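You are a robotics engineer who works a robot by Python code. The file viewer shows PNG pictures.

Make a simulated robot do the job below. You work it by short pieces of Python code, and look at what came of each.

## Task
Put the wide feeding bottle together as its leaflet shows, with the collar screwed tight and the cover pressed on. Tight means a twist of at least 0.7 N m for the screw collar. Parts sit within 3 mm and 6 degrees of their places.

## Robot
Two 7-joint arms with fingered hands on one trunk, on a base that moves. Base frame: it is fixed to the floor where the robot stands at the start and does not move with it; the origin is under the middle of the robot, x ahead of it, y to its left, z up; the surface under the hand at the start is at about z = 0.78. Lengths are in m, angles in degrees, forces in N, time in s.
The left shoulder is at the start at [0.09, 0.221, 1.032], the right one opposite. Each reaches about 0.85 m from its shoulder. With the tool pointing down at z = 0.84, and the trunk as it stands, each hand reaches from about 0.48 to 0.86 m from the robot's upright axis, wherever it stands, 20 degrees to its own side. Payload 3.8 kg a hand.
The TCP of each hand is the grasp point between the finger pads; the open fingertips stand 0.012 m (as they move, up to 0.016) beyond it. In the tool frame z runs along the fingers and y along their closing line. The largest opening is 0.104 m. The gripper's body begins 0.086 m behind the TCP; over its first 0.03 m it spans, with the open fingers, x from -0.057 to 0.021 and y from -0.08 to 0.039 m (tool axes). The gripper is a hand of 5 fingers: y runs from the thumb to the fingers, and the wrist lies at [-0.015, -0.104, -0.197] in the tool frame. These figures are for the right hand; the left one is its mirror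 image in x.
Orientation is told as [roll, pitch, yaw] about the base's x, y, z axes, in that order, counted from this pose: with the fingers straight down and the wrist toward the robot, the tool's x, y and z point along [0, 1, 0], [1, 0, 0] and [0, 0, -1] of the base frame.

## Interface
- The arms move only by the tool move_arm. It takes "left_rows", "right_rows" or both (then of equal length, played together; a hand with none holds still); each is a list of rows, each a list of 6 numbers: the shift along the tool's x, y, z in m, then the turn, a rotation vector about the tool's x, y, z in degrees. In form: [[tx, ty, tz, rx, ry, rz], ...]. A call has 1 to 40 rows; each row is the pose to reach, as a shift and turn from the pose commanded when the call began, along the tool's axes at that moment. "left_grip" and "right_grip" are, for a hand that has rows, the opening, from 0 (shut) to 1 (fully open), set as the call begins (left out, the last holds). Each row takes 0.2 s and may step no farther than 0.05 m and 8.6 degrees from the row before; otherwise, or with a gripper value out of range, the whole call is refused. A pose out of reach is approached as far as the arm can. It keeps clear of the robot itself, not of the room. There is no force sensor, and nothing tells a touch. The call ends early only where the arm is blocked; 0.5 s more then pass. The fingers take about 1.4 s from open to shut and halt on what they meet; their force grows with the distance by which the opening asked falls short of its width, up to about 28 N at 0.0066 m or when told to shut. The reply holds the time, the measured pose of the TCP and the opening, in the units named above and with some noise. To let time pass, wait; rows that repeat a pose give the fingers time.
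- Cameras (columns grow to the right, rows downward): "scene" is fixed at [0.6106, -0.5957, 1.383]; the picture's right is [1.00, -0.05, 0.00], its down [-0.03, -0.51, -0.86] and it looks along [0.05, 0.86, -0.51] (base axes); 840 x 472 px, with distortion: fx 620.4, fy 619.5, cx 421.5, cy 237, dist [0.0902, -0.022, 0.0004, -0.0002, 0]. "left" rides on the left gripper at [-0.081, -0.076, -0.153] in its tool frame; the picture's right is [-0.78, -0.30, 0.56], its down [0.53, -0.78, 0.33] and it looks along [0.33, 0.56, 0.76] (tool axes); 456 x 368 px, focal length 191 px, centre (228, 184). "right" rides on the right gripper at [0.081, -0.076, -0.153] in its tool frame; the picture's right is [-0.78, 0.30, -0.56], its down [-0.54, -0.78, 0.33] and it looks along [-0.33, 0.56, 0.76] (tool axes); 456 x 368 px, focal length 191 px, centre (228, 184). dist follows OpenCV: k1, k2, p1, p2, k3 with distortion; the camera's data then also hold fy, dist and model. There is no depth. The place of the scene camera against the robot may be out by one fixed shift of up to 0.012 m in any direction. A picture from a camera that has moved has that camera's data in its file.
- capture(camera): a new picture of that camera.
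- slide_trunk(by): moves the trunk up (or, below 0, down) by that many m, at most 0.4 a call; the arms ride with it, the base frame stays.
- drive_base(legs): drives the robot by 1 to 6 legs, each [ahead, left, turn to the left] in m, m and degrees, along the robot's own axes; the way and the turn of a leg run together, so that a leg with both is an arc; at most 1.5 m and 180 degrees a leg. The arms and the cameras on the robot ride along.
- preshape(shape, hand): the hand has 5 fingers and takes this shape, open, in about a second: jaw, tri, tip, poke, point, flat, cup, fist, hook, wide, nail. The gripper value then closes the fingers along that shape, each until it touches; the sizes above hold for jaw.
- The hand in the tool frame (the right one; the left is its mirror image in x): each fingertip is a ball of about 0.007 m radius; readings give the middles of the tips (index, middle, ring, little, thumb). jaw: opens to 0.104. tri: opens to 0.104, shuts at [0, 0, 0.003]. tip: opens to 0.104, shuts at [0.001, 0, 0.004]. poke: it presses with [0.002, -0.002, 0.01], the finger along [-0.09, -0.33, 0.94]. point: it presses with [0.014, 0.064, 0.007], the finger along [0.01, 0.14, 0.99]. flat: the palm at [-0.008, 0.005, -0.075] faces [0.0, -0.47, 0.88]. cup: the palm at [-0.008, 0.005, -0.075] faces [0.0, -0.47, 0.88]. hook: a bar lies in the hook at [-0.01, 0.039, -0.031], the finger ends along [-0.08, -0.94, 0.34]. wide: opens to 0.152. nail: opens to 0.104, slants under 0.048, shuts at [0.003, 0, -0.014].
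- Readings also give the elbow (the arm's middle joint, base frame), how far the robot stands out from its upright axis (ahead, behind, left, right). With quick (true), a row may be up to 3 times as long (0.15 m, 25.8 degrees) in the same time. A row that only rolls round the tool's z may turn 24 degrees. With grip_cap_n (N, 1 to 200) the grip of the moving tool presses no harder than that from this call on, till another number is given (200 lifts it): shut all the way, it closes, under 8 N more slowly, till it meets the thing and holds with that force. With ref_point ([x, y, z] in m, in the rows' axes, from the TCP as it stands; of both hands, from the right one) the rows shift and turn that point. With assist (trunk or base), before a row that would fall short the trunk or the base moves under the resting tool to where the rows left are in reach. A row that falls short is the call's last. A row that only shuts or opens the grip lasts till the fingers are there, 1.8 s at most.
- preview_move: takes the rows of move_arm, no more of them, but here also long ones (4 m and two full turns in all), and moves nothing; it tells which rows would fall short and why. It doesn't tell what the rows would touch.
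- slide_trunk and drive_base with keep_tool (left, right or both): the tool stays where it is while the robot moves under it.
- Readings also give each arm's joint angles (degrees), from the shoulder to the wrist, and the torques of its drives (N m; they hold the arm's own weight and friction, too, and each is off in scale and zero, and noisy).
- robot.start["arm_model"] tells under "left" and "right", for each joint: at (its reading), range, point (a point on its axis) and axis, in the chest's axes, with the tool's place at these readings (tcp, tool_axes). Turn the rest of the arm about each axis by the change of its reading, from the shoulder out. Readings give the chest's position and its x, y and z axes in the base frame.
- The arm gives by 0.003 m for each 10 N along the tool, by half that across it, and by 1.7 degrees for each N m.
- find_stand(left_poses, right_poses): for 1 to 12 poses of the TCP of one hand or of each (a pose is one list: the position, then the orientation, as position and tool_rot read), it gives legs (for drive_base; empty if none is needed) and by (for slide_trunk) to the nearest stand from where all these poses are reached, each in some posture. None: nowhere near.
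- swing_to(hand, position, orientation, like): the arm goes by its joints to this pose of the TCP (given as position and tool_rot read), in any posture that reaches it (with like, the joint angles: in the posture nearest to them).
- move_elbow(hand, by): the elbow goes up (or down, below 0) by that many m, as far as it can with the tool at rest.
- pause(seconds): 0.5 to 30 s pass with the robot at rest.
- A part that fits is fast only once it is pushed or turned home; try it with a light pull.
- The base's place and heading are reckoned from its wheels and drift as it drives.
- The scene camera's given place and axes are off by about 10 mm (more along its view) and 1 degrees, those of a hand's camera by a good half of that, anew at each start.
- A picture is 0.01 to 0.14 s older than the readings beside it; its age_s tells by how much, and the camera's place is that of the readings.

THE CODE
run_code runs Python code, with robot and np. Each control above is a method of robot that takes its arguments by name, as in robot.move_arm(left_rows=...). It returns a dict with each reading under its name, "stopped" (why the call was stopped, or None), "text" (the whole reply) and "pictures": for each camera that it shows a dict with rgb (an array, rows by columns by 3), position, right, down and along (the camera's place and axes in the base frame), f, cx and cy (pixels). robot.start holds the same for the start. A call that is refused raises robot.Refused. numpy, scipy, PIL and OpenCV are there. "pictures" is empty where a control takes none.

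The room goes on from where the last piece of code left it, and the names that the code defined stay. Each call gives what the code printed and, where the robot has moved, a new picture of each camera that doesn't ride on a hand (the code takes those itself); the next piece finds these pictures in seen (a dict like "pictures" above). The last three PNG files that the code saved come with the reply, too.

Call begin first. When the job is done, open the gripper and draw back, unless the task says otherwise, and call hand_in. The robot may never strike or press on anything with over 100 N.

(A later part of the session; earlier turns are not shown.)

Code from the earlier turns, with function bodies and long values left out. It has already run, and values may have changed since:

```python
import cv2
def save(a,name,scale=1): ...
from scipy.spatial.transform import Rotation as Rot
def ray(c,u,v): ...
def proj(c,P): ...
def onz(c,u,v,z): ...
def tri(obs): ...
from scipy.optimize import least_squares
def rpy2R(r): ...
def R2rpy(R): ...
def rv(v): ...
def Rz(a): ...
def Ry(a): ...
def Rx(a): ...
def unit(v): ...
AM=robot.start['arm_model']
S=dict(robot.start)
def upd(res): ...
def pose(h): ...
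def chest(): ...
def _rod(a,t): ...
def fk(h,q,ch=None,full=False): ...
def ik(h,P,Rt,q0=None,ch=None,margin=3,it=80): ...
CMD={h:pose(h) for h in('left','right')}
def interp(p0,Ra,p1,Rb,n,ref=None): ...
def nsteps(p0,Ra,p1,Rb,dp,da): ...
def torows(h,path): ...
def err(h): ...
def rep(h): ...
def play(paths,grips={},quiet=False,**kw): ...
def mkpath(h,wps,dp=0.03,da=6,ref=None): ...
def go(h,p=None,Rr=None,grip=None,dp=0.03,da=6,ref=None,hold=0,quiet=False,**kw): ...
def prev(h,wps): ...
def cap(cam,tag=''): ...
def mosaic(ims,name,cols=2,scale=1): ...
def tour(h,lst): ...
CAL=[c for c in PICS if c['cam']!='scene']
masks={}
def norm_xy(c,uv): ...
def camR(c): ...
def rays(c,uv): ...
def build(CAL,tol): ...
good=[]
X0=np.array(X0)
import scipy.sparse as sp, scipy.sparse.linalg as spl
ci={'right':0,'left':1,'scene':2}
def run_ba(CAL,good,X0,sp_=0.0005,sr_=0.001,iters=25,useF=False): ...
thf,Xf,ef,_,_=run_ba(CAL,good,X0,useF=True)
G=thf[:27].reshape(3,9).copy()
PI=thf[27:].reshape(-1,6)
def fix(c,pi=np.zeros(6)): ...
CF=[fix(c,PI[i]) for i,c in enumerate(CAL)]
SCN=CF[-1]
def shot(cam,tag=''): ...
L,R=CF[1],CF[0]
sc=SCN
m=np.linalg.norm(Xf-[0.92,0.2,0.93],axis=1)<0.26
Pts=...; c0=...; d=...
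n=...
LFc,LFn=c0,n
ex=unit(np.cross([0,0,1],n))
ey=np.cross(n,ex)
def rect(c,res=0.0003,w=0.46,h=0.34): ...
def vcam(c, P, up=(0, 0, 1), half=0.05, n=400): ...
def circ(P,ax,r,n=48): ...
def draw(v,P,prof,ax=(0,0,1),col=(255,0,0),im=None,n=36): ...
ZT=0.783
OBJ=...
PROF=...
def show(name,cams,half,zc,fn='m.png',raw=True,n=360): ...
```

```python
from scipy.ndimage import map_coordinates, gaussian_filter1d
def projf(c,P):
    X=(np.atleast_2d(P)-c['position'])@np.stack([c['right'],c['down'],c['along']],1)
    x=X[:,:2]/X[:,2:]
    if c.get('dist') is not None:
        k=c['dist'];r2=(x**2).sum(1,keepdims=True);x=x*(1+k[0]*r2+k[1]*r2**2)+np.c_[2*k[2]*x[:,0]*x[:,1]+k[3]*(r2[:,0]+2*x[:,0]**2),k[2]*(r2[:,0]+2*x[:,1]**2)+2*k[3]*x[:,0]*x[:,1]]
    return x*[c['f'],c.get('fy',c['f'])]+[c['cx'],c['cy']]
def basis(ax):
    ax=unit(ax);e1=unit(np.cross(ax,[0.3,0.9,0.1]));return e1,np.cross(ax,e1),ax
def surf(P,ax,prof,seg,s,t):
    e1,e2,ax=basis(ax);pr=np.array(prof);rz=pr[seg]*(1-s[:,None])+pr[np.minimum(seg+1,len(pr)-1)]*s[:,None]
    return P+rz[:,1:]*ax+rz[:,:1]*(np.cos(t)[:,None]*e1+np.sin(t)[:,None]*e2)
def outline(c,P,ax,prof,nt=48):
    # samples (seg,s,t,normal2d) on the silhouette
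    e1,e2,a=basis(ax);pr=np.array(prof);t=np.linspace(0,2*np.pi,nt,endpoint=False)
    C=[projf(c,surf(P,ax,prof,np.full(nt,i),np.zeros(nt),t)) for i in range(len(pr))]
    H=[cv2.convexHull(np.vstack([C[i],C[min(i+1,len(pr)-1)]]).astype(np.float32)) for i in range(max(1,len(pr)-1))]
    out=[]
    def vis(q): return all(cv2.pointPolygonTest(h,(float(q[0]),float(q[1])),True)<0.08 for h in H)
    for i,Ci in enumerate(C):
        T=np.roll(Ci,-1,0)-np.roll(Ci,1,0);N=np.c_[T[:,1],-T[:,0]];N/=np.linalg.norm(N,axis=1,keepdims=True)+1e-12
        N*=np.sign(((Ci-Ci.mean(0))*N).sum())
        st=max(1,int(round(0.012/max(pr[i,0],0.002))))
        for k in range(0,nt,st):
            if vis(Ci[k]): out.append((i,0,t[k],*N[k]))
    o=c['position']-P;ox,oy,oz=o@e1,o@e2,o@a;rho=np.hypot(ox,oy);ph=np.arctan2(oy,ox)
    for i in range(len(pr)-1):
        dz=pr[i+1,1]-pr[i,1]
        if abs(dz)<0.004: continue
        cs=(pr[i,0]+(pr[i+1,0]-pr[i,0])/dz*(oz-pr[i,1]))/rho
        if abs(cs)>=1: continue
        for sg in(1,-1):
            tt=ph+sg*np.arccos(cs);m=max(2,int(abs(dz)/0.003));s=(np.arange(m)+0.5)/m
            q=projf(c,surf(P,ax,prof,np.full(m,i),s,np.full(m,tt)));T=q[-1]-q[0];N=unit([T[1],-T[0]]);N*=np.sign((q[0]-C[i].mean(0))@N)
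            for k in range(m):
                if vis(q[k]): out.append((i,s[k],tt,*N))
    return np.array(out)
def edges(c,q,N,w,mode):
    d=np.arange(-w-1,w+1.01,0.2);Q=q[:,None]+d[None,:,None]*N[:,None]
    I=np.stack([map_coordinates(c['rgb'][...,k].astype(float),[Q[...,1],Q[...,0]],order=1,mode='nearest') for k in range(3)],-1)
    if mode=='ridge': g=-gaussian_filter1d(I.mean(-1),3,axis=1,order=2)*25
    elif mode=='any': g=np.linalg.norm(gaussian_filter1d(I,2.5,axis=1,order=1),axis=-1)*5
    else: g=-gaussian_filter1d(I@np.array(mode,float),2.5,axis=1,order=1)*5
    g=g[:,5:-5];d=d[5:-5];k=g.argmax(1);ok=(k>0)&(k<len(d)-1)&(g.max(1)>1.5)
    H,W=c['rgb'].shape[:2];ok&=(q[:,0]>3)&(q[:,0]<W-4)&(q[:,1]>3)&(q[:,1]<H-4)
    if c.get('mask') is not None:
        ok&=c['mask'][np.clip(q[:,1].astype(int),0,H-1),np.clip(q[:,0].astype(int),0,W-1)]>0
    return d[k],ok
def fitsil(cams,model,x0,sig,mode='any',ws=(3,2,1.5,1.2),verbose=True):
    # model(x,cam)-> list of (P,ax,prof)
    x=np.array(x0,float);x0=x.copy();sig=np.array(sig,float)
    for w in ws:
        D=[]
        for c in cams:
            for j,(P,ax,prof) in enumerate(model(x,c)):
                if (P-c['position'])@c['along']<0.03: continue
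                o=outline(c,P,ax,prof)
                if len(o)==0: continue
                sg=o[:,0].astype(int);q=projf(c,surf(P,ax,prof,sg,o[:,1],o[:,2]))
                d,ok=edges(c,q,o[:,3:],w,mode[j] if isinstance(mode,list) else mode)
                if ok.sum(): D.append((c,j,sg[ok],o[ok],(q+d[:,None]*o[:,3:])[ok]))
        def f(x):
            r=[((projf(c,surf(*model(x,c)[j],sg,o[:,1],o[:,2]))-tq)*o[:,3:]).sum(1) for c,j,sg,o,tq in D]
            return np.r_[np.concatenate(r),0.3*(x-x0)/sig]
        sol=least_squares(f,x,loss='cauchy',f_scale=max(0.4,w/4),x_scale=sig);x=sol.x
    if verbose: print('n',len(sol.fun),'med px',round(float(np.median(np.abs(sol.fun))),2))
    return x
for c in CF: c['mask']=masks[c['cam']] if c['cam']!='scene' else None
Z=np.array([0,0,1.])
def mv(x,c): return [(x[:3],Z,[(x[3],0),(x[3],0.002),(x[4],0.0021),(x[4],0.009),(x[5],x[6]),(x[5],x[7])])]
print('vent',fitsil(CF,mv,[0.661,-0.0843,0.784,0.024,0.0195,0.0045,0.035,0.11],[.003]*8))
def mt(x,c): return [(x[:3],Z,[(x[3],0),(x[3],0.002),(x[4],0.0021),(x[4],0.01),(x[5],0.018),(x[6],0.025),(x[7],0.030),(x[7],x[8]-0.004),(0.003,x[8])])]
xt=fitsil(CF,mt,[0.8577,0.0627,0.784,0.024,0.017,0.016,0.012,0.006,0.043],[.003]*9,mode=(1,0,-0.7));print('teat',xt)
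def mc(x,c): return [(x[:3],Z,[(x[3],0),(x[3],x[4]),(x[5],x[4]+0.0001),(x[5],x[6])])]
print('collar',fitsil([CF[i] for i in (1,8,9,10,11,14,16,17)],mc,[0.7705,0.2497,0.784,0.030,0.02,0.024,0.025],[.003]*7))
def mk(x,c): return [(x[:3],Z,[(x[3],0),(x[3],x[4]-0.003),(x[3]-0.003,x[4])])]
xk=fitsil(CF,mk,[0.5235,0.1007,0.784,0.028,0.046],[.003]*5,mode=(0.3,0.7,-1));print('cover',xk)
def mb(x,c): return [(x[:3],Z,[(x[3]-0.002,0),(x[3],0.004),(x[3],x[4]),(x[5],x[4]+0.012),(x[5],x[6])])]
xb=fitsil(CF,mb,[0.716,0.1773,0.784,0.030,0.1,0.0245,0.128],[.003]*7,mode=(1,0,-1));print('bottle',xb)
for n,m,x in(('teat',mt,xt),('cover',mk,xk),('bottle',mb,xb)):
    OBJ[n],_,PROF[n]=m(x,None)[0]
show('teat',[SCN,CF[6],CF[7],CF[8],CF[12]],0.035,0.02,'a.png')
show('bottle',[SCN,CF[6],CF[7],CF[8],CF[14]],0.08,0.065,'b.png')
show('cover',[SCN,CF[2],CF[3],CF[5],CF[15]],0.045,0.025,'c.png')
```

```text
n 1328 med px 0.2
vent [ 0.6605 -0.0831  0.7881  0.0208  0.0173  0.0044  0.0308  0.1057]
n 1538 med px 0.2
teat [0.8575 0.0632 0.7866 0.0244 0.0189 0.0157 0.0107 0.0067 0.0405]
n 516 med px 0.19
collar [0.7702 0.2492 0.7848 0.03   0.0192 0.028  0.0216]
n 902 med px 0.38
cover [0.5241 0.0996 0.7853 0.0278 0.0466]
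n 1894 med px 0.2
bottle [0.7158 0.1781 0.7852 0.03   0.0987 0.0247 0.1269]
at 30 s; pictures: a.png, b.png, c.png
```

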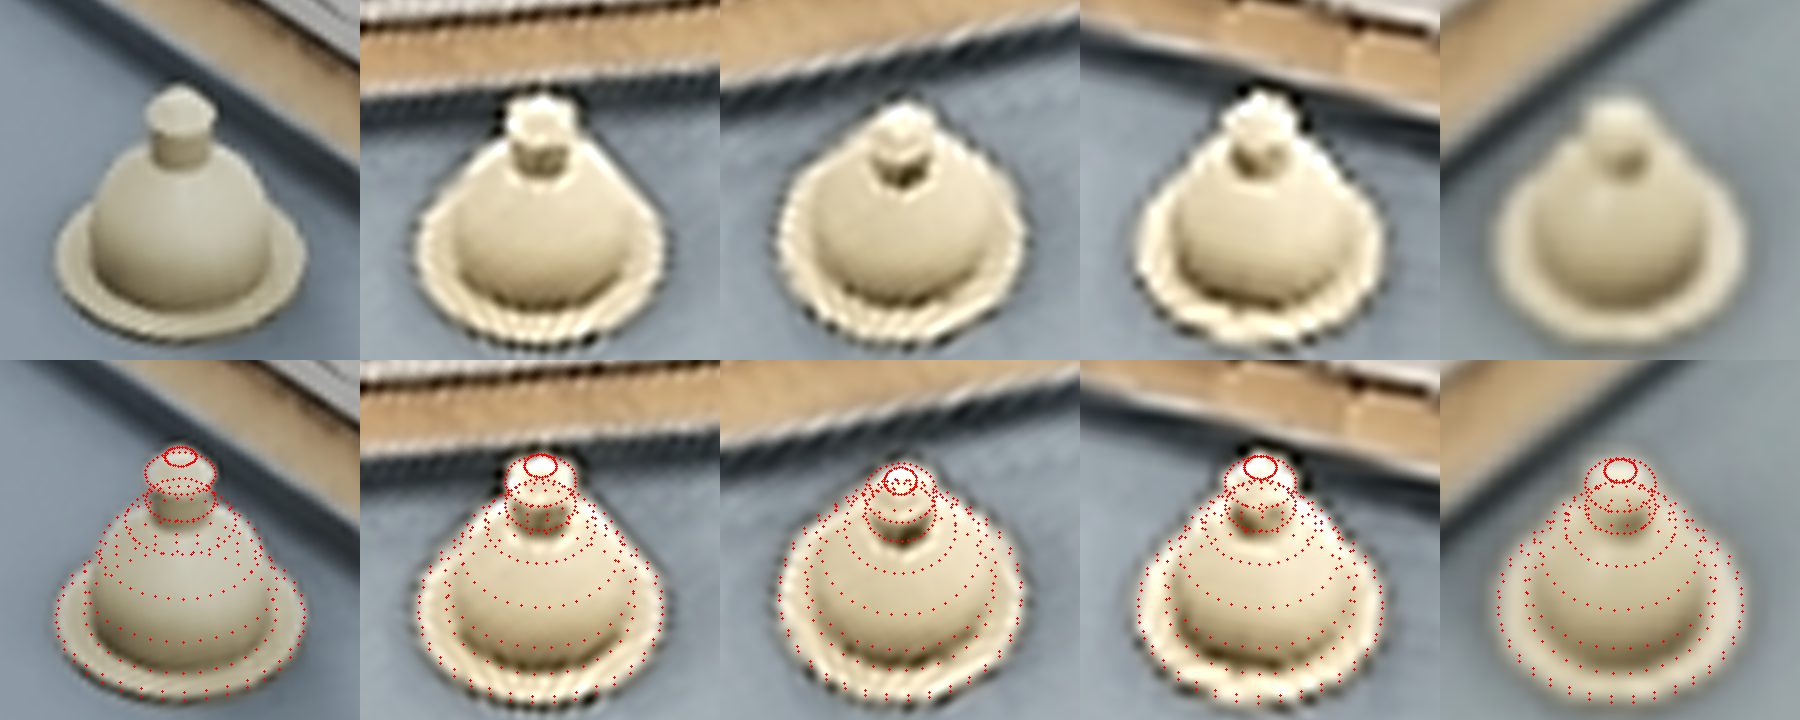

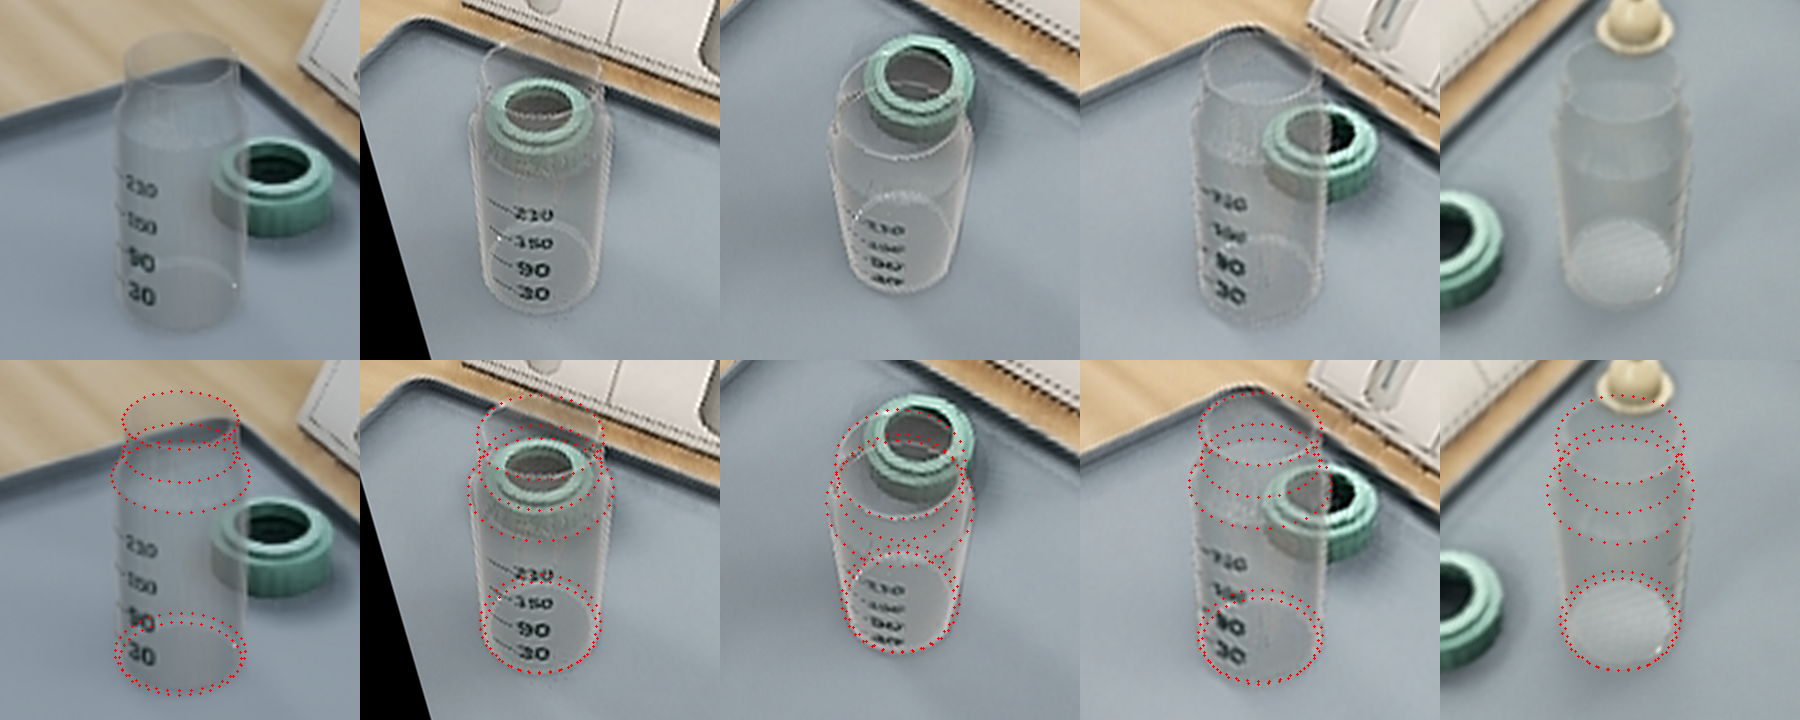

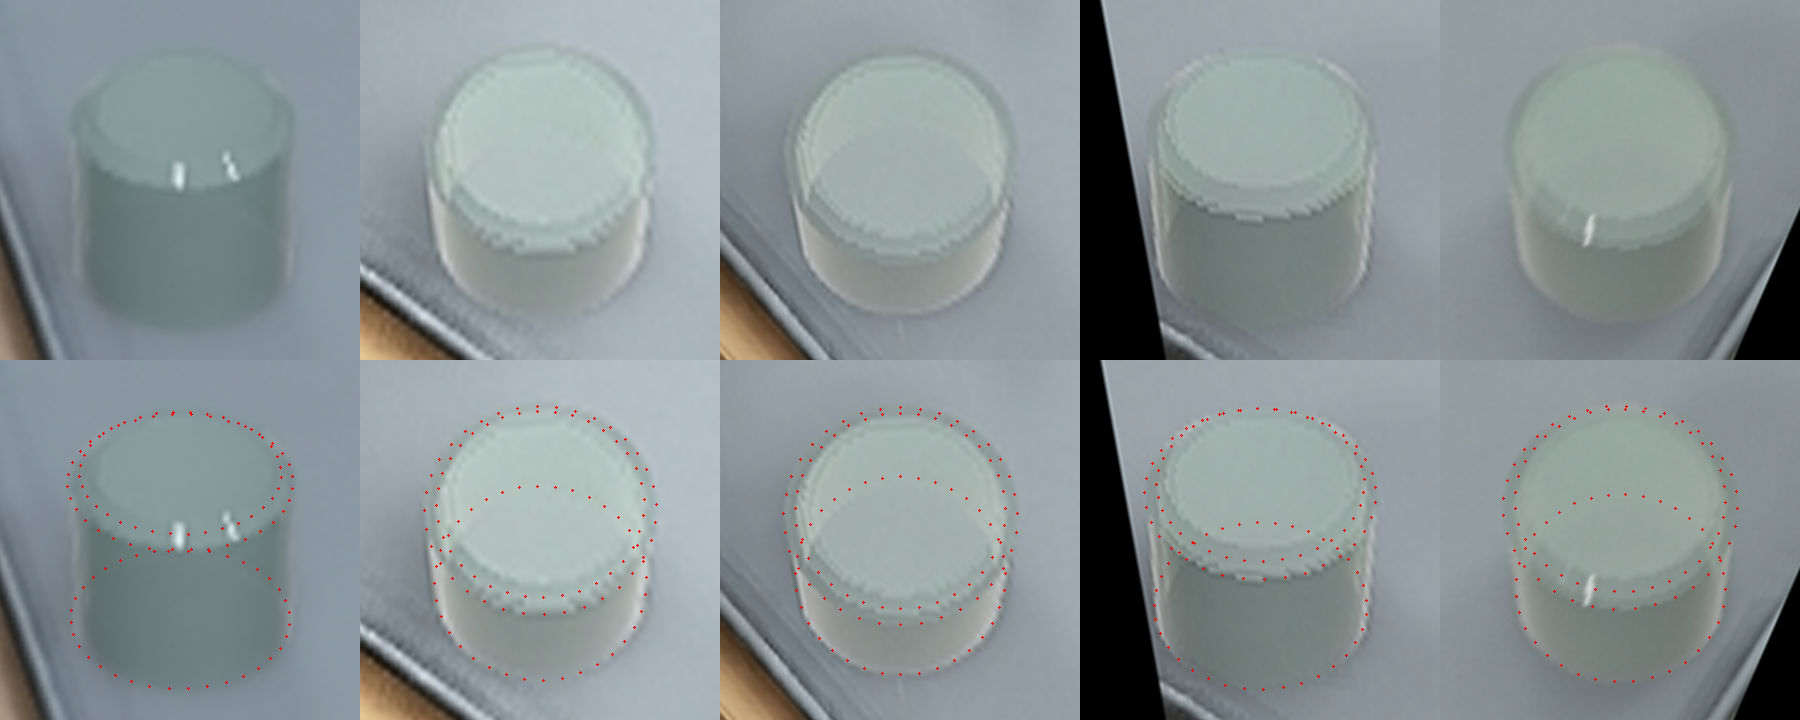

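```python
xv=fitsil(CF,mv,[0.661,-0.0843,0.785,0.024,0.02,0.0045,0.035,0.109],[.003]*8,mode=(-1,0,1));print('vent',xv)
ZT=0.785
rng=np.random.default_rng(0)
def ikall(h,P,Rt,n=14,ch=None):
    m=AM[h];lo=np.array(m['range'])[:,0];hi=np.array(m['range'])[:,1];out=[]
    for k in range(n):
        q0=np.r_[rng.uniform([50,10,-70,50],[110,70,-10,120]),rng.uniform(lo[4:]*0.8,hi[4:]*0.8)]
        q,e=ik(h,np.array(P,float),Rt,q0,ch,it=50)
        if e<1e-3: out.append(q)
    return out
def side(h,az,tilt=0,flip=False):
    # tool z at azimuth az, dipping by tilt; index side up (or down if flip)
    z=np.array([np.cos(np.radians(az))*np.cos(np.radians(tilt)),np.sin(np.radians(az))*np.cos(np.radians(tilt)),-np.sin(np.radians(tilt))])
    up=unit(Z-z*(z@Z));x=up*(1 if h=='right' else -1)*(-1 if flip else 1)
    return np.stack([x,np.cross(z,x),z],1)
def summ(h,P,Rt,label,ch=None):
    o=ikall(h,P,Rt,ch=ch);seen_={}
    for q in o: seen_.setdefault((q[5]>0,q[6]>0,q[4]>0),q)
    print(label,len(o),[(np.round(q).astype(int).tolist(),np.round(fk(h,q,ch,True)[2][3],2).tolist()) for q in seen_.values()])
for az in(20,50,80): summ('right',[0.6605,-0.084,0.87],side('right',az),f'vent az{az}')
for az in(50,70,90,110): summ('right',[0.716,0.178,0.845],side('right',az,15),f'hold az{az}')
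for y in(60,40,20,0,-30,-60,-90,-110): summ('left',[0.716,0.178,0.91],rpy2R([0,0,y]),f'top yaw{y}')
for pt in(0,-15,-30):summ('left',[0.8575,0.063,0.80],rpy2R([0,pt,-12]),f'teat {pt}')
summ('left',[0.77,0.249,0.80],rpy2R([0,0,0]),'collar')
summ('left',[0.524,0.1,0.81],rpy2R([0,0,-20]),'cover')
```

```text
n 1475 med px 0.2
vent [ 0.6605 -0.083   0.7856  0.0243  0.0209  0.0043  0.0367  0.1085]
vent az20 11 [([51, 26, -59, 105, 136, 77, -11], [0.26, -0.33, 0.82]), ([84, 33, -96, 105, -22, -92, -168], [0.33, -0.35, 0.93]), ([19, -20, -15, 105, -74, -33, 139], [0.13, -0.11, 0.76]), ([115, 21, -130, 105, 4, -97, -142], [0.37, -0.3, 1.06])]
vent az50 14 [([39, 37, -40, 109, 150, 33, -20], [0.21, -0.38, 0.82]), ([69, 51, -77, 109, -35, -46, -169], [0.26, -0.43, 0.91]), ([25, 12, -17, 109, -5, -24, 109], [0.16, -0.27, 0.75]), ([22, 3, -11, 109, 6, -25, 89], [0.15, -0.23, 0.75]), ([21, -11, -2, 109, -159, 28, -120], [0.14, -0.17, 0.75])]
vent az80 13 [([34, 3, 3, 93, 74, -50, 28], [0.21, -0.24, 0.76]), ([63, 51, -62, 93, -161, -9, -45], [0.25, -0.43, 0.9]), ([55, 48, -51, 93, -20, 9, 169], [0.24, -0.42, 0.88]), ([80, 54, -85, 93, 63, 16, 100], [0.27, -0.44, 0.95]), ([56, 48, -52, 93, 161, -9, -12], [0.24, -0.42, 0.88])]
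hold az50 14 [([49, -20, -33, 68, -42, -38, 125], [0.26, -0.11, 0.82]), ([70, -3, -66, 68, 157, 51, -27], [0.33, -0.18, 0.87]), ([118, -13, -137, 68, -159, 52, 30], [0.37, -0.13, 1.07]), ([122, -18, -144, 68, 25, -50, -144], [0.36, -0.11, 1.08])]
hold az70 8 [([57, -6, -39, 68, 4, -27, 98], [0.3, -0.17, 0.83]), ([101, 7, -109, 68, -10, -30, -169], [0.38, -0.23, 0.99])]
hold az90 14 [([64, -8, -30, 54, 65, -31, 32], [0.32, -0.17, 0.86]), ([95, 7, -99, 54, -146, -5, -48], [0.38, -0.23, 0.97]), ([94, 8, -98, 54, 27, 5, 139], [0.38, -0.23, 0.97]), ([82, 7, -74, 54, -74, 11, -144], [0.36, -0.23, 0.92])]
hold az110 0 []
top yaw60 13 [([85, -20, 10, 54, -53, -101, 52], [0.36, 0.13, 0.96]), ([134, 8, -135, 54, -81, 81, -83], [0.36, 0.24, 1.15]), ([97, 11, -55, 54, 22, -109, 81], [0.38, 0.25, 1.0]), ([85, -17, 6, 54, 132, 103, -127], [0.36, 0.14, 0.96])]
top yaw40 12 [([93, 18, -53, 67, 26, -102, 67], [0.37, 0.29, 0.99]), ([79, -19, 9, 67, -44, -97, 31], [0.35, 0.13, 0.93]), ([143, 11, -144, 67, -75, 63, -96], [0.34, 0.26, 1.19]), ([79, -4, -13, 67, 161, 104, -138], [0.36, 0.2, 0.93])]
top yaw20 14 [([145, 18, -144, 74, -76, 51, -113], [0.33, 0.29, 1.19]), ([143, 20, -139, 74, 99, -54, 68], [0.33, 0.3, 1.18]), ([76, -19, 13, 74, -35, -93, 9], [0.34, 0.13, 0.92]), ([75, -11, 2, 74, 157, 97, -164], [0.35, 0.17, 0.91])]
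top yaw0 14 [([99, 34, -66, 75, -124, 78, -143], [0.35, 0.36, 1.01]), ([93, 31, -55, 75, 49, -82, 34], [0.35, 0.35, 0.99]), ([75, -10, 7, 75, -12, -96, -4], [0.35, 0.17, 0.91]), ([74, -3, -2, 75, -2, -96, 2], [0.35, 0.21, 0.9])]
top yaw-30 10 [([82, 19, -24, 68, -135, 88, 169], [0.36, 0.31, 0.94]), ([95, 33, -56, 68, 71, -74, -2], [0.35, 0.36, 1.0])]
top yaw-60 12 [([96, 23, -44, 46, 79, -85, -44], [0.37, 0.32, 1.0]), ([113, 30, -87, 46, -64, 71, 134], [0.36, 0.34, 1.06]), ([96, -12, 43, 46, -12, -103, -70], [0.38, 0.18, 1.0])]
top yaw-90 0 []
top yaw-110 0 []
teat 0 0 []
teat -15 0 []
teat -30 14 [([104, 8, -114, 38, -137, 16, -109], [0.38, 0.24, 1.01]), ([75, -10, -2, 38, 2, -30, -6], [0.35, 0.17, 0.91]), ([81, 5, -46, 38, 21, -27, 23], [0.36, 0.22, 0.93])]
collar 14 [([94, 32, -72, 55, -119, 59, -156], [0.35, 0.35, 0.99]), ([87, 29, -55, 55, 49, -64, 20], [0.35, 0.34, 0.96]), ([82, -16, 43, 55, -33, -70, -23], [0.36, 0.16, 0.93]), ([74, 5, 0, 55, 4, -75, -3], [0.35, 0.25, 0.9])]
cover 12 [([151, 36, -144, 123, 65, -34, 77], [0.28, 0.38, 1.19]), ([108, 55, -97, 123, -122, 62, -123], [0.28, 0.44, 1.04]), ([33, -20, -5, 123, -8, -105, -20], [0.2, 0.12, 0.78])]
at 30 s; pictures: none, as the robot has not moved
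```

```python
def gos(h,p=None,Rr=None,**kw):
    t=prev(h,[(p,Rr)])
    if not t.startswith('every'): raise RuntimeError(t)
    return go(h,p,Rr,**kw)
def sync(res,hs=('left','right')):
    upd(res)
    if res.get('stopped'): print('STOPPED',res['stopped'])
    for h in hs: CMD[h]=pose(h)
    return res
gos('right',[0.56,-0.2,1.1],rpy2R([0,-25,10]))
print(chest())
res=sync(robot.slide_trunk(by=-0.06));print(res['text'])
```

```text
right pos [ 0.5582 -0.2028  1.0994] rot [0.0, -24.7, 10.0] open 0.1039 err mm [-1.8 -2.8 -0.6] deg [-0.1  0.3 -0. ] q [99.7, 62.6, -44.4, 120.9, -115.4, 81.0, -138.3]
(array([0.0517, 0.0004, 1.0437]), array([[ 0.96  ,  0.    ,  0.2799],
       [ 0.    ,  1.    ,  0.    ],
       [-0.2799,  0.    ,  0.96  ]]))
t: 34.7
left_position: [0.5476, 0.2997, 1.0412]
left_tool_rot: [-0.2, -20.1, -9.8]
left_opening: 0.1037
left_shape: jaw
left_fingertips: [[-0.006, 0.058, 0.0029], [0.0115, 0.0594, 0.0043], [0.0279, 0.0595, 0.0001], [0.0431, 0.0573, -0.0192], [-0.0006, -0.0588, 0.0026]]
left_joint angles: [88.0, 66.2, -14.7, 116.5, 73.9, -91.6, 25.5]
left_joint torques: [9.03, 3.02, 6.43, 0.38, -0.56, 1.08, 0.29]
left_elbow: [0.2456, 0.4857, 0.9335]
right_position: [0.5578, -0.2015, 1.0425]
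right_tool_rot: [0.0, -25.3, 10.0]
right_opening: 0.1039
right_shape: jaw
right_fingertips: [[0.006, 0.0582, 0.0034], [-0.0102, 0.0593, 0.0039], [-0.0272, 0.0582, 0.0], [-0.0429, 0.0573, -0.019], [-0.0007, -0.0595, 0.002]]
right_joint angles: [104.1, 61.1, -36.3, 123.8, -114.0, 87.7, -138.0]
right_joint torques: [10.79, 1.27, 6.02, -2.1, -0.69, -0.92, -0.09]
right_elbow: [0.2768, -0.4698, 0.9571]
trunk travel left (down, up): [-0.065, 0.391]
robot x, y, heading: [0.0002, 0.0014, 0.0]
stands out: [0.624, 0.317, 0.563, 0.547]
chest position: [0.0814, -0.0006, 0.9737]
chest axes: [[0.923, 0.0001, -0.3848], [-0.0001, 1.0, 0.0], [0.3848, 0.0, 0.923]]
at 35 s; pictures: scene
```

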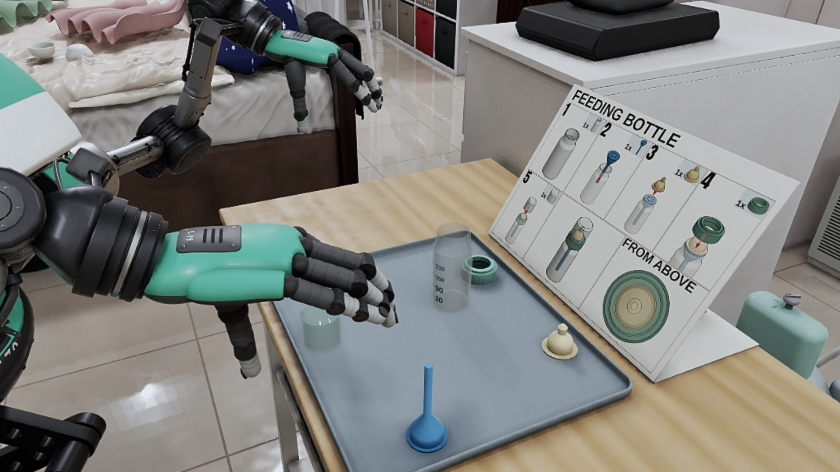

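```python
ch0=(np.array([0.0517,0,1.0437]),Ry(16.3));ch6=chest();ch12=(np.array([0.108,0,0.903]),Ry(29))
for nm,ch in(('-6',ch6),('-12',ch12)):
    print(nm)
    for pt in(0,-8,-15):summ('left',[0.8575,0.063,0.80],rpy2R([0,pt,-12]),f'teat {pt}',ch)
    summ('right',[0.8575,0.063,0.80],rpy2R([0,0,20]),f'teat R',ch)
    for y in(60,30,-60,-80): summ('left',[0.716,0.178,0.91],rpy2R([0,0,y]),f'top yaw{y}',ch)
    for az in(70,90,100): summ('right',[0.716,0.178,0.845],side('right',az,15),f'hold az{az}',ch)
print(prev('left',[([0.8575,0.063,0.80],rpy2R([0,0,-12]))]))
```

```text
-6
teat 0 0 []
teat -8 0 []
teat -15 12 [([99, 5, -49, 39, 37, -52, 16], [0.41, 0.22, 0.91]), ([111, 10, -85, 39, -114, 43, -155], [0.41, 0.24, 0.95]), ([94, -19, 22, 39, 161, 56, 168], [0.39, 0.13, 0.89]), ([92, -16, 12, 39, -11, -56, -8], [0.39, 0.15, 0.89])]
teat R 0 []
top yaw60 13 [([154, 6, -144, 60, 112, -81, 94], [0.35, 0.23, 1.13]), ([130, 19, -94, 60, -114, 105, -87], [0.39, 0.29, 1.04]), ([96, -19, 6, 60, 129, 111, -134], [0.39, 0.13, 0.91]), ([96, -20, 8, 60, -53, -110, 45], [0.39, 0.12, 0.91])]
top yaw30 12 [([109, 26, -59, 75, 42, -104, 62], [0.39, 0.33, 0.96]), ([89, -4, -9, 75, -16, -111, 29], [0.4, 0.2, 0.87]), ([123, 31, -80, 75, -121, 95, -111], [0.38, 0.34, 1.01]), ([89, -20, 10, 75, 139, 104, -164], [0.38, 0.13, 0.88])]
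top yaw-60 12 [([122, 33, -78, 53, -71, 79, 142], [0.37, 0.36, 1.01]), ([117, 32, -68, 53, 101, -83, -37], [0.38, 0.35, 0.99])]
top yaw-80 9 [([115, 15, -39, 28, 80, -101, -65], [0.4, 0.28, 0.99]), ([130, 20, -105, 28, -39, 89, 110], [0.39, 0.29, 1.04])]
hold az70 7 [([55, -20, -23, 82, 2, -42, 75], [0.29, -0.11, 0.75]), ([122, 9, -115, 82, 4, -35, -168], [0.41, -0.24, 1.0])]
hold az90 14 [([108, 15, -96, 71, 39, -5, 131], [0.41, -0.27, 0.93]), ([99, 15, -83, 71, -119, 12, -84], [0.4, -0.27, 0.89]), ([118, 12, -113, 71, -49, -7, -126], [0.41, -0.26, 0.98]), ([114, 14, -106, 71, 155, 4, 24], [0.41, -0.26, 0.96])]
hold az100 14 [([107, 12, -95, 60, 161, -14, 6], [0.41, -0.25, 0.93]), ([105, 12, -92, 60, -27, 15, -169], [0.41, -0.25, 0.92]), ([125, 5, -128, 60, 63, 21, 133], [0.41, -0.22, 1.0]), ([124, 6, -126, 60, -120, -20, -45], [0.41, -0.23, 1.0])]
-12
teat 0 0 []
teat -8 13 [([123, 7, -73, 35, -115, 60, -162], [0.43, 0.23, 0.91]), ([114, 1, -39, 35, 34, -67, 10], [0.44, 0.21, 0.88]), ([109, -11, -3, 35, 2, -71, 0], [0.43, 0.17, 0.86])]
teat -15 11 [([123, 16, -81, 51, -117, 53, -151], [0.43, 0.27, 0.91]), ([119, 15, -72, 51, 57, -56, 27], [0.43, 0.27, 0.89])]
teat R 0 []
top yaw60 9 [([159, 14, -121, 59, -85, 98, -88], [0.37, 0.27, 1.06]), ([143, 18, -90, 59, 67, -112, 89], [0.4, 0.29, 1.0])]
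top yaw30 9 [([122, 24, -54, 74, 42, -112, 58], [0.42, 0.32, 0.92]), ([105, -20, 10, 74, 138, 112, -167], [0.42, 0.13, 0.85]), ([137, 30, -79, 74, -117, 102, -114], [0.4, 0.34, 0.97]), ([105, -20, 11, 74, -43, -112, 13], [0.42, 0.13, 0.85])]
top yaw-60 12 [([122, 26, -45, 53, 84, -98, -33], [0.41, 0.33, 0.92]), ([147, 33, -101, 53, -51, 78, 141], [0.38, 0.36, 1.0])]
top yaw-80 13 [([141, -9, 92, 29, 120, 112, 94], [0.41, 0.2, 0.99]), ([130, 18, -50, 29, -88, 105, 120], [0.42, 0.29, 0.96]), ([128, 16, -38, 29, 80, -107, -60], [0.42, 0.28, 0.95])]
hold az70 6 [([66, -20, -25, 90, 1, -54, 81], [0.33, -0.11, 0.69]), ([151, 5, -128, 90, 14, -34, -154], [0.4, -0.22, 1.02])]
hold az90 13 [([135, 16, -112, 81, 0, -7, -169], [0.42, -0.28, 0.95]), ([111, 19, -79, 81, 56, -20, 106], [0.43, -0.29, 0.85]), ([96, 13, -58, 81, -126, 32, -92], [0.42, -0.26, 0.78]), ([144, 11, -125, 81, -43, -11, -114], [0.41, -0.26, 0.99]), ([139, 15, -117, 81, 159, 8, 36], [0.42, -0.27, 0.97])]
hold az100 14 [([80, -14, -16, 71, 51, -58, 43], [0.38, -0.14, 0.73]), ([100, 12, -60, 71, -93, 31, -122], [0.42, -0.26, 0.8]), ([132, 15, -111, 71, 18, 10, 169], [0.43, -0.27, 0.94]), ([133, 15, -112, 71, -158, -10, -14], [0.43, -0.27, 0.94])]
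left hand would fall short: row 5 (row 5: the arm is stretched; short by 0.036 m and 2.0 degrees; no clear posture reaches the last pose from here; it does with the base 0.1 m ahead and 0.0 to the left; it does with the tool turned by [-6.0, -29.0, 0.0] degrees about the base axes; with assist the robot looks for a place from which the rows are in reach)
left fingertips at the last pose, as now bent (base frame): [[0.914, 0.046, 0.795], [0.919, 0.062, 0.794], [0.923, 0.078, 0.798], [0.924, 0.094, 0.817], [0.801, 0.076, 0.796]]
at 35 s; pictures: scene
```

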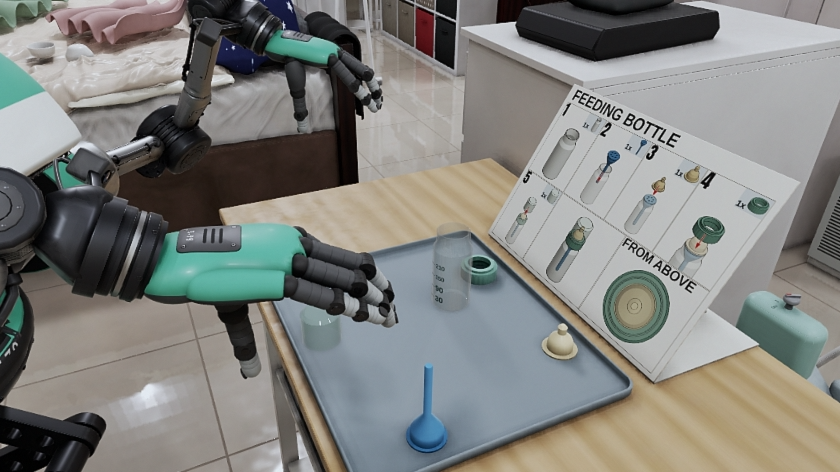

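```python
res=sync(robot.slide_trunk(by=0.06));rep('right');rep('left');print(chest())
Rt=side('right',35);P=np.array([0.55,-0.25,1.06])
q,e=ik('right',P,Rt,[55,35,-45,110,145,55,-20]);print(q,e)
# what a straight joint path would do
q0=np.array(S['right_joint angles'])
for s in np.linspace(0,1,9):
    p,Rr,pts,_=fk('right',q0+(q-q0)*s,full=True);print(np.round(p,2),np.round(pts[3],2),np.round(pts[6],2))
```

```text
right pos [ 0.5601 -0.2022  1.0983] rot [0.2, -25.0, 10.0] open 0.1039 err mm [0. 0. 0.] deg [0. 0. 0.] q [96.8, 60.4, -40.1, 120.7, -117.0, 83.2, -139.3]
left pos [0.5495 0.2998 1.0978] rot [-0.2, -19.7, -9.9] open 0.1037 err mm [0. 0. 0.] deg [0. 0. 0.] q [78.2, 59.7, -13.0, 113.7, 67.3, -92.4, 22.3]
(array([ 0.0528, -0.001 ,  1.0426]), array([[ 0.9588,  0.    ,  0.2842],
       [ 0.    ,  1.    , -0.0001],
       [-0.2842,  0.0001,  0.9588]]))
[ 15.5493 144.     -12.3208 141.     161.      53.0678  65.6796] 0.02033472562554818
[ 0.56 -0.2   1.1 ] [ 0.25 -0.47  1.03] [ 0.43 -0.24  1.21]
[ 0.47 -0.16  1.03] [ 0.2  -0.49  1.02] [ 0.42 -0.26  1.16]
[ 0.38 -0.13  1.04] [ 0.16 -0.51  1.02] [ 0.39 -0.28  1.13]
[ 0.34 -0.12  1.1 ] [ 0.11 -0.51  1.05] [ 0.36 -0.29  1.12]
[ 0.35 -0.13  1.16] [ 0.08 -0.51  1.09] [ 0.35 -0.29  1.13]
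[ 0.4  -0.14  1.19] [ 0.06 -0.5   1.13] [ 0.36 -0.3   1.13]
[ 0.46 -0.17  1.19] [ 0.07 -0.47  1.18] [ 0.38 -0.3   1.12]
[ 0.52 -0.2   1.14] [ 0.09 -0.44  1.23] [ 0.39 -0.3   1.09]
[ 0.56 -0.26  1.06] [ 0.12 -0.4   1.26] [ 0.4  -0.3   1.04]
at 36 s; pictures: scene
```

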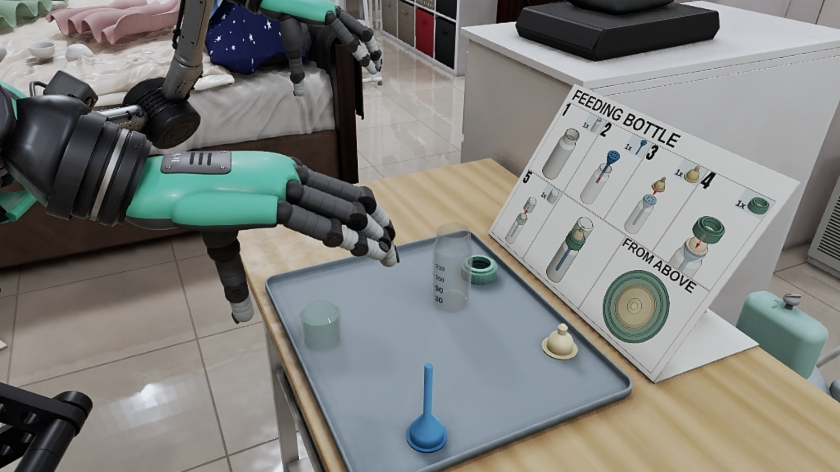

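```python
def simpath(h,q0,path,ch=None):
    q=np.array(q0,float);Q=[];E=[]
    for p,Rr in path:
        q,e=ik(h,p,Rr,q,ch,it=30);Q.append(q);E.append(e)
    return np.array(Q),np.array(E)
def flippath(az0,P1,az1,P2,sgn,n=24):
    # roll about the (horizontal) hand axis
    Ra=side('right',az0);a=Ra@np.array([0,0.6,0.8]);out=[]
    Rend=rv(a*180*sgn)@Ra;zend=Rend[:,2];dz=(az1-np.degrees(np.arctan2(zend[1],zend[0]))+180)%360-180
    for i in range(1,n+1):
        s=i/n;out.append((np.array(P1)*(1-s)+np.array(P2)*s,Rz(dz*s)@rv(a*180*sgn*s)@Ra))
    return out
for az in(45,65):
  Ra=side('right',az);Pg=np.array([0.6605,-0.084,0.875])
  sols=ikall('right',Pg,Ra,30)
  done=[]
  for q in sols:
    el=fk('right',q,full=True)[2][3]
    if not(0.8<el[2]<0.97) or any(np.abs(q-d).max()<35 for d in done): continue
    done.append(q)
    P1=np.array([0.66,-0.1,1.0])
    for sgn in(1,-1):
        path=interp(Pg,Ra,P1,Ra,4)+flippath(az,P1,0,[0.68,-0.03,0.97],sgn)
        Q,E=simpath('right',q,path)
        print(az,np.round(q),round(el[2],2),sgn,'maxerr',round(E.max(),3),'maxstep',np.abs(np.diff(Q,axis=0)).max().round(),'end',np.round(Q[-1]))
```

```text
45 [ 40.  35. -42. 111. 147.  41. -19.] 0.81 1 maxerr 0.027 maxstep 22.0 end [ 71.  41. -63. 109. 161.  24. 169.]
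45 [ 40.  35. -42. 111. 147.  41. -19.] 0.81 -1 maxerr 0.018 maxstep 26.0 end [ 145.   27. -144.  110.  147.   43. -112.]
45 [ 85.  49. -95. 111. 150.  58.  17.] 0.95 1 maxerr 0.027 maxstep 29.0 end [ 71.  41. -63. 109. 161.  24. 169.]
45 [ 85.  49. -95. 111. 150.  58.  17.] 0.95 -1 maxerr 0.018 maxstep 29.0 end [ 145.   27. -144.  110.  147.   43. -112.]
45 [  76.   49.  -84.  111.  -32.  -55. -169.] 0.92 1 maxerr 0.0 maxstep 9.0 end [ 69.  40. -55. 110.  13. -27. -41.]
45 [  76.   49.  -84.  111.  -32.  -55. -169.] 0.92 -1 maxerr 0.078 maxstep 101.0 end [ 135.   38. -119.  108. -161.   26. -169.]
45 [ 43.  37. -45. 111. -33. -42. 164.] 0.82 1 maxerr 0.098 maxstep 7.0 end [ 30. -20.  -3.  96.  84. -31. 169.]
45 [ 43.  37. -45. 111. -33. -42. 164.] 0.82 -1 maxerr 0.0 maxstep 6.0 end [ 110.   46. -102.  110.  -19.  -29.   20.]
65 [  64.   53.  -68.  104.  -43.  -21. -162.] 0.91 1 maxerr 0.0 maxstep 11.0 end [ 56.  29. -39. 110.  25. -32. -66.]
65 [  64.   53.  -68.  104.  -43.  -21. -162.] 0.91 -1 maxerr 0.058 maxstep 88.0 end [ 135.   38. -119.  108. -161.   26. -169.]
65 [ 66.  54. -70. 104. 136.  21.  20.] 0.91 1 maxerr 0.027 maxstep 20.0 end [ 71.  41. -63. 109. 161.  24. 169.]
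65 [ 66.  54. -70. 104. 136.  21.  20.] 0.91 -1 maxerr 0.0 maxstep 20.0 end [ 145.   27. -144.  110.  147.   43. -112.]
65 [ 49.  47. -48. 104. -24. -14. 168.] 0.86 1 maxerr 0.098 maxstep 9.0 end [ 30. -20.  -3.  96.  84. -31. 169.]
65 [ 49.  47. -48. 104. -24. -14. 168.] 0.86 -1 maxerr 0.0 maxstep 7.0 end [ 130.   40. -124.  110.  -28.  -34.   45.]
65 [ 38.  37. -31. 104.  14. -13. 118.] 0.81 1 maxerr 0.098 maxstep 9.0 end [ 30. -20.  -3.  96.  84. -31. 169.]
65 [ 38.  37. -31. 104.  14. -13. 118.] 0.81 -1 maxerr 0.0 maxstep 5.0 end [104.  47. -95. 110. -15. -27.  12.]
65 [  35.   34.  -27.  104. -155.   14.  -76.] 0.8 1 maxerr 0.0 maxstep 8.0 end [  38.  -20.   -3.  110. -149.   57.   53.]
65 [  35.   34.  -27.  104. -155.   14.  -76.] 0.8 -1 maxerr 0.055 maxstep 11.0 end [ 135.   38. -119.  108. -161.   26. -169.]
65 [ 47.  46. -45. 104. 160.  14. -18.] 0.85 1 maxerr 0.027 maxstep 20.0 end [ 71.  41. -63. 109. 161.  24. 169.]
65 [ 47.  46. -45. 104. 160.  14. -18.] 0.85 -1 maxerr 0.0 maxstep 20.0 end [ 145.   27. -144.  110.  147.   43. -112.]
at 36 s; pictures: none, as the robot has not moved
```

```python
Rv=side('right',65);P=np.array([0.62,-0.17,1.0])
q,e=ik('right',P,Rv,[85,55,-85,104,-45,-25,-155]);print(q,e)
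q0=np.array(S['right_joint angles'])
for s in np.linspace(0,1,6):
    p,Rr,pts,_=fk('right',q0+(q-q0)*s,full=True);print(np.round(p,2),np.round(pts[3],2),np.round(pts[6],2))
assert e<1e-3
res=sync(robot.swing_to(hand='right',position=P.tolist(),orientation=R2rpy(Rv).tolist(),like=q.tolist()),['right']);rep('right')
CMD['right']=(P,Rv)
upd(robot.preshape(shape='tri',hand='right'));upd(robot.preshape(shape='tri',hand='left'))
ims=[]
for g in(1,0.46,0.085):
    play({h:[CMD[h]] for h in CMD},{'left':g,'right':g},quiet=True)
    print(g,S['right_opening'],S['right_fingertips'],S['left_opening'],S['left_fingertips'])
    c=shot('scene');ims.append(vcam(c,pose('right')[0],half=0.1,n=456)['rgb']);ims.append(shot('right')['rgb']);ims.append(vcam(c,pose('left')[0]+[0,0,0.03],half=0.1,n=456)['rgb'])
mosaic(ims,'m.png',3);rep('right')
```

```text
[  95.8839   77.8653  -86.7177  119.7548  -24.8088  -14.9183 -160.0293] 2.7141719451865958e-05
[ 0.56 -0.2   1.1 ] [ 0.25 -0.47  1.03] [ 0.43 -0.24  1.21]
[ 0.54 -0.13  1.05] [ 0.24 -0.47  1.02] [ 0.45 -0.22  1.16]
[ 0.52 -0.08  1.04] [ 0.23 -0.48  1.02] [ 0.46 -0.21  1.12]
[ 0.52 -0.06  1.05] [ 0.21 -0.49  1.02] [ 0.47 -0.22  1.08]
[ 0.56 -0.09  1.04] [ 0.2  -0.5   1.02] [ 0.48 -0.24  1.04]
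[ 0.62 -0.17  1.  ] [ 0.18 -0.5   1.02] [ 0.49 -0.28  0.98]
right pos [ 0.6189 -0.1699  1.001 ] rot [90.1, -0.1, -25.0] open 0.104 err mm [0. 0. 0.] deg [0. 0. 0.] q [94.9, 78.0, -85.6, 119.8, -24.4, -14.7, -160.6]
1 0.1021 [[0.008, 0.0581, 0.0032], [-0.009, 0.0589, 0.0043], [-0.0257, -0.0072, -0.0549], [-0.0358, -0.0084, -0.0626], [0.0002, -0.0605, 0.0022]] 0.102 [[-0.0079, 0.0579, 0.0031], [0.0093, 0.0587, 0.004], [0.0248, -0.0068, -0.0547], [0.0361, -0.0087, -0.0612], [-0.0001, -0.0603, 0.0018]]
0.46 0.0456 [[0.0099, 0.0298, 0.0039], [-0.009, 0.0304, 0.0037], [-0.0246, -0.0078, -0.0555], [-0.0371, -0.0078, -0.0614], [0.0001, -0.0308, 0.0036]] 0.046 [[-0.0095, 0.0297, 0.0041], [0.0088, 0.0306, 0.004], [0.0248, -0.0068, -0.0547], [0.0369, -0.008, -0.0616], [0.0004, -0.0311, 0.0035]]
0.085 0.007 [[0.0075, 0.0086, 0.0026], [-0.0084, 0.0086, 0.003], [-0.0249, -0.0068, -0.0574], [-0.0362, -0.0084, -0.0631], [-0.0003, -0.0064, 0.0008]] 0.008 [[-0.0093, 0.0109, 0.0041], [0.0088, 0.0106, 0.004], [0.0248, -0.0068, -0.0547], [0.0365, -0.0087, -0.0623], [-0.0002, -0.0123, 0.0026]]
right pos [ 0.6203 -0.1692  1.0005] rot [90.1, -0.1, -25.0] open 0.007 err mm [0.3 0.8 0.5] deg [ 0.  -0.1  0. ] q [94.7, 77.9, -85.5, 119.7, -24.6, -14.7, -160.4]
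at 45 s; pictures: scene, m.png
```

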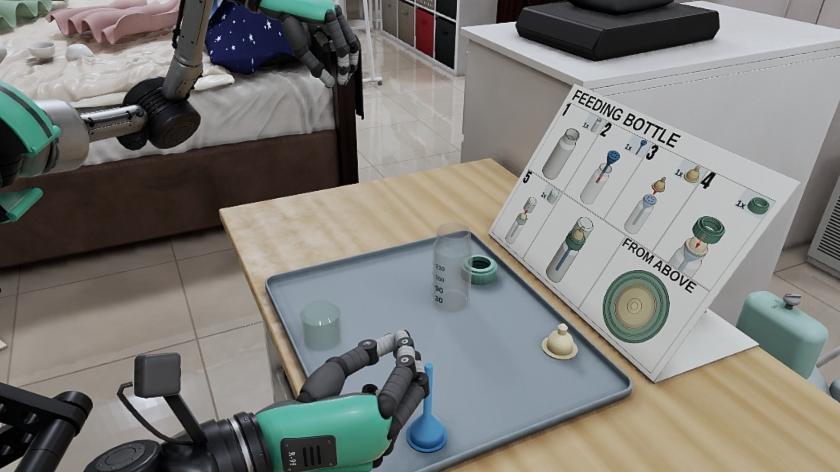

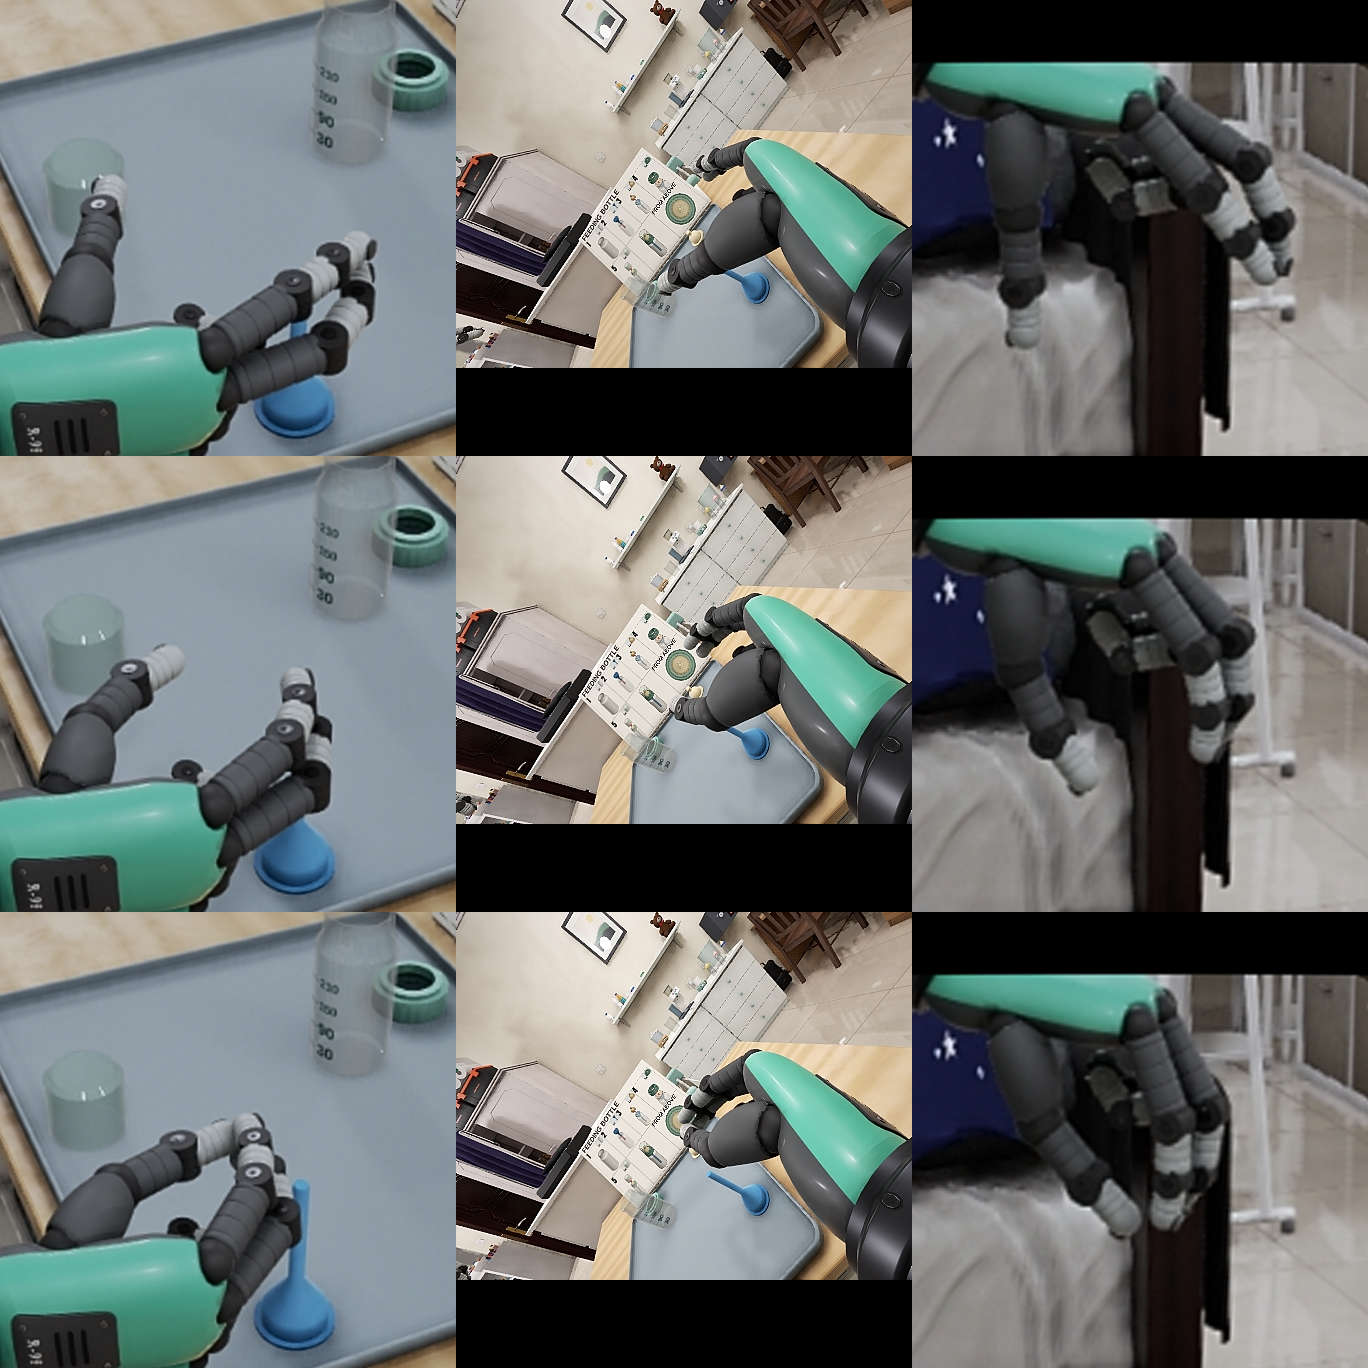

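```python
PV=np.array([0.6605,-0.0835,ZT])
VPROF=[(0.0243,0),(0.0243,0.002),(0.0207,0.0021),(0.0207,0.009),(0.0044,0.036),(0.0044,0.109)]
Pg=PV+[0,0,0.090]-Rv[:,2]*0.002
play({'right':[CMD['right']]},{'right':0.45},quiet=True)
print(prev('right',[(Pg-Rv[:,2]*0.05,Rv),(Pg,Rv)]))
gos('right',Pg-Rv[:,2]*0.05+[0,0,0.04],Rv,dp=0.02)
gos('right',Pg-Rv[:,2]*0.04,Rv,dp=0.015)
print(S['right_elbow'],S['right_fingertips'])
upd(robot.pause(seconds=0.5))
cs=shot('scene');cr=shot('right')
def tipsdraw(v,h,im,col=(0,255,0),c=None):
    p,Rr=pose(h) if c is None else c[h+'_pose'];T=np.array(S[h+'_fingertips']) if c is None else c[h+'_tips']
    for t in T:
        P=p+Rr@t;q=projf(v,P)[0];r=0.007*v['f']/((P-v['position'])@v['along'])
        cv2.circle(im,(int(q[0]),int(q[1])),int(r),col,1)
    return im
def look(cams,P,items=[],hands=(),half=0.07,n=500,name='m.png',raw=False,cols=None):
    ims=[];raws=[]
    for c in cams:
        v=vcam(c,P,half=half,n=n);im=v['rgb'].copy();raws.append(v['rgb'])
        for (Q,ax,prof) in items: draw(v,Q,prof,ax,im=im)
        for h in hands: tipsdraw(v,h,im,c=c)
        ims.append(im)
    mosaic((raws if raw else [])+ims,name,cols or len(cams))
look([cs,cr],PV+[0,0,0.06],[(PV,Z,VPROF)],['right'],half=0.09,n=600)
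```

```text
every row is in reach
right fingertips at the last pose, as now bent (base frame): [[0.688, -0.094, 0.884], [0.688, -0.094, 0.866], [0.63, -0.132, 0.85], [0.626, -0.138, 0.838], [0.633, -0.069, 0.875]]
right pos [ 0.6373 -0.1286  0.9137] rot [90.1, -0.2, -25.0] open 0.0448 err mm [-1.2  2.  -1.3] deg [ 0.  -0.2  0. ] q [79.1, 66.6, -81.2, 112.6, -45.9, -21.6, -148.7]
right pos [ 0.6428 -0.1207  0.8733] rot [90.1, -0.1, -25.0] open 0.0448 err mm [ 0.   0.9 -1.7] deg [ 0.  -0.1  0. ] q [72.7, 62.4, -79.6, 108.0, -56.5, -23.2, -142.2]
[0.224, -0.4671, 0.9438] [[0.0087, 0.0302, 0.0038], [-0.0088, 0.0301, 0.0037], [-0.0247, -0.0066, -0.0556], [-0.0357, -0.0082, -0.0621], [-0.0005, -0.031, 0.0029]]
at 49 s; pictures: scene, m.png
```

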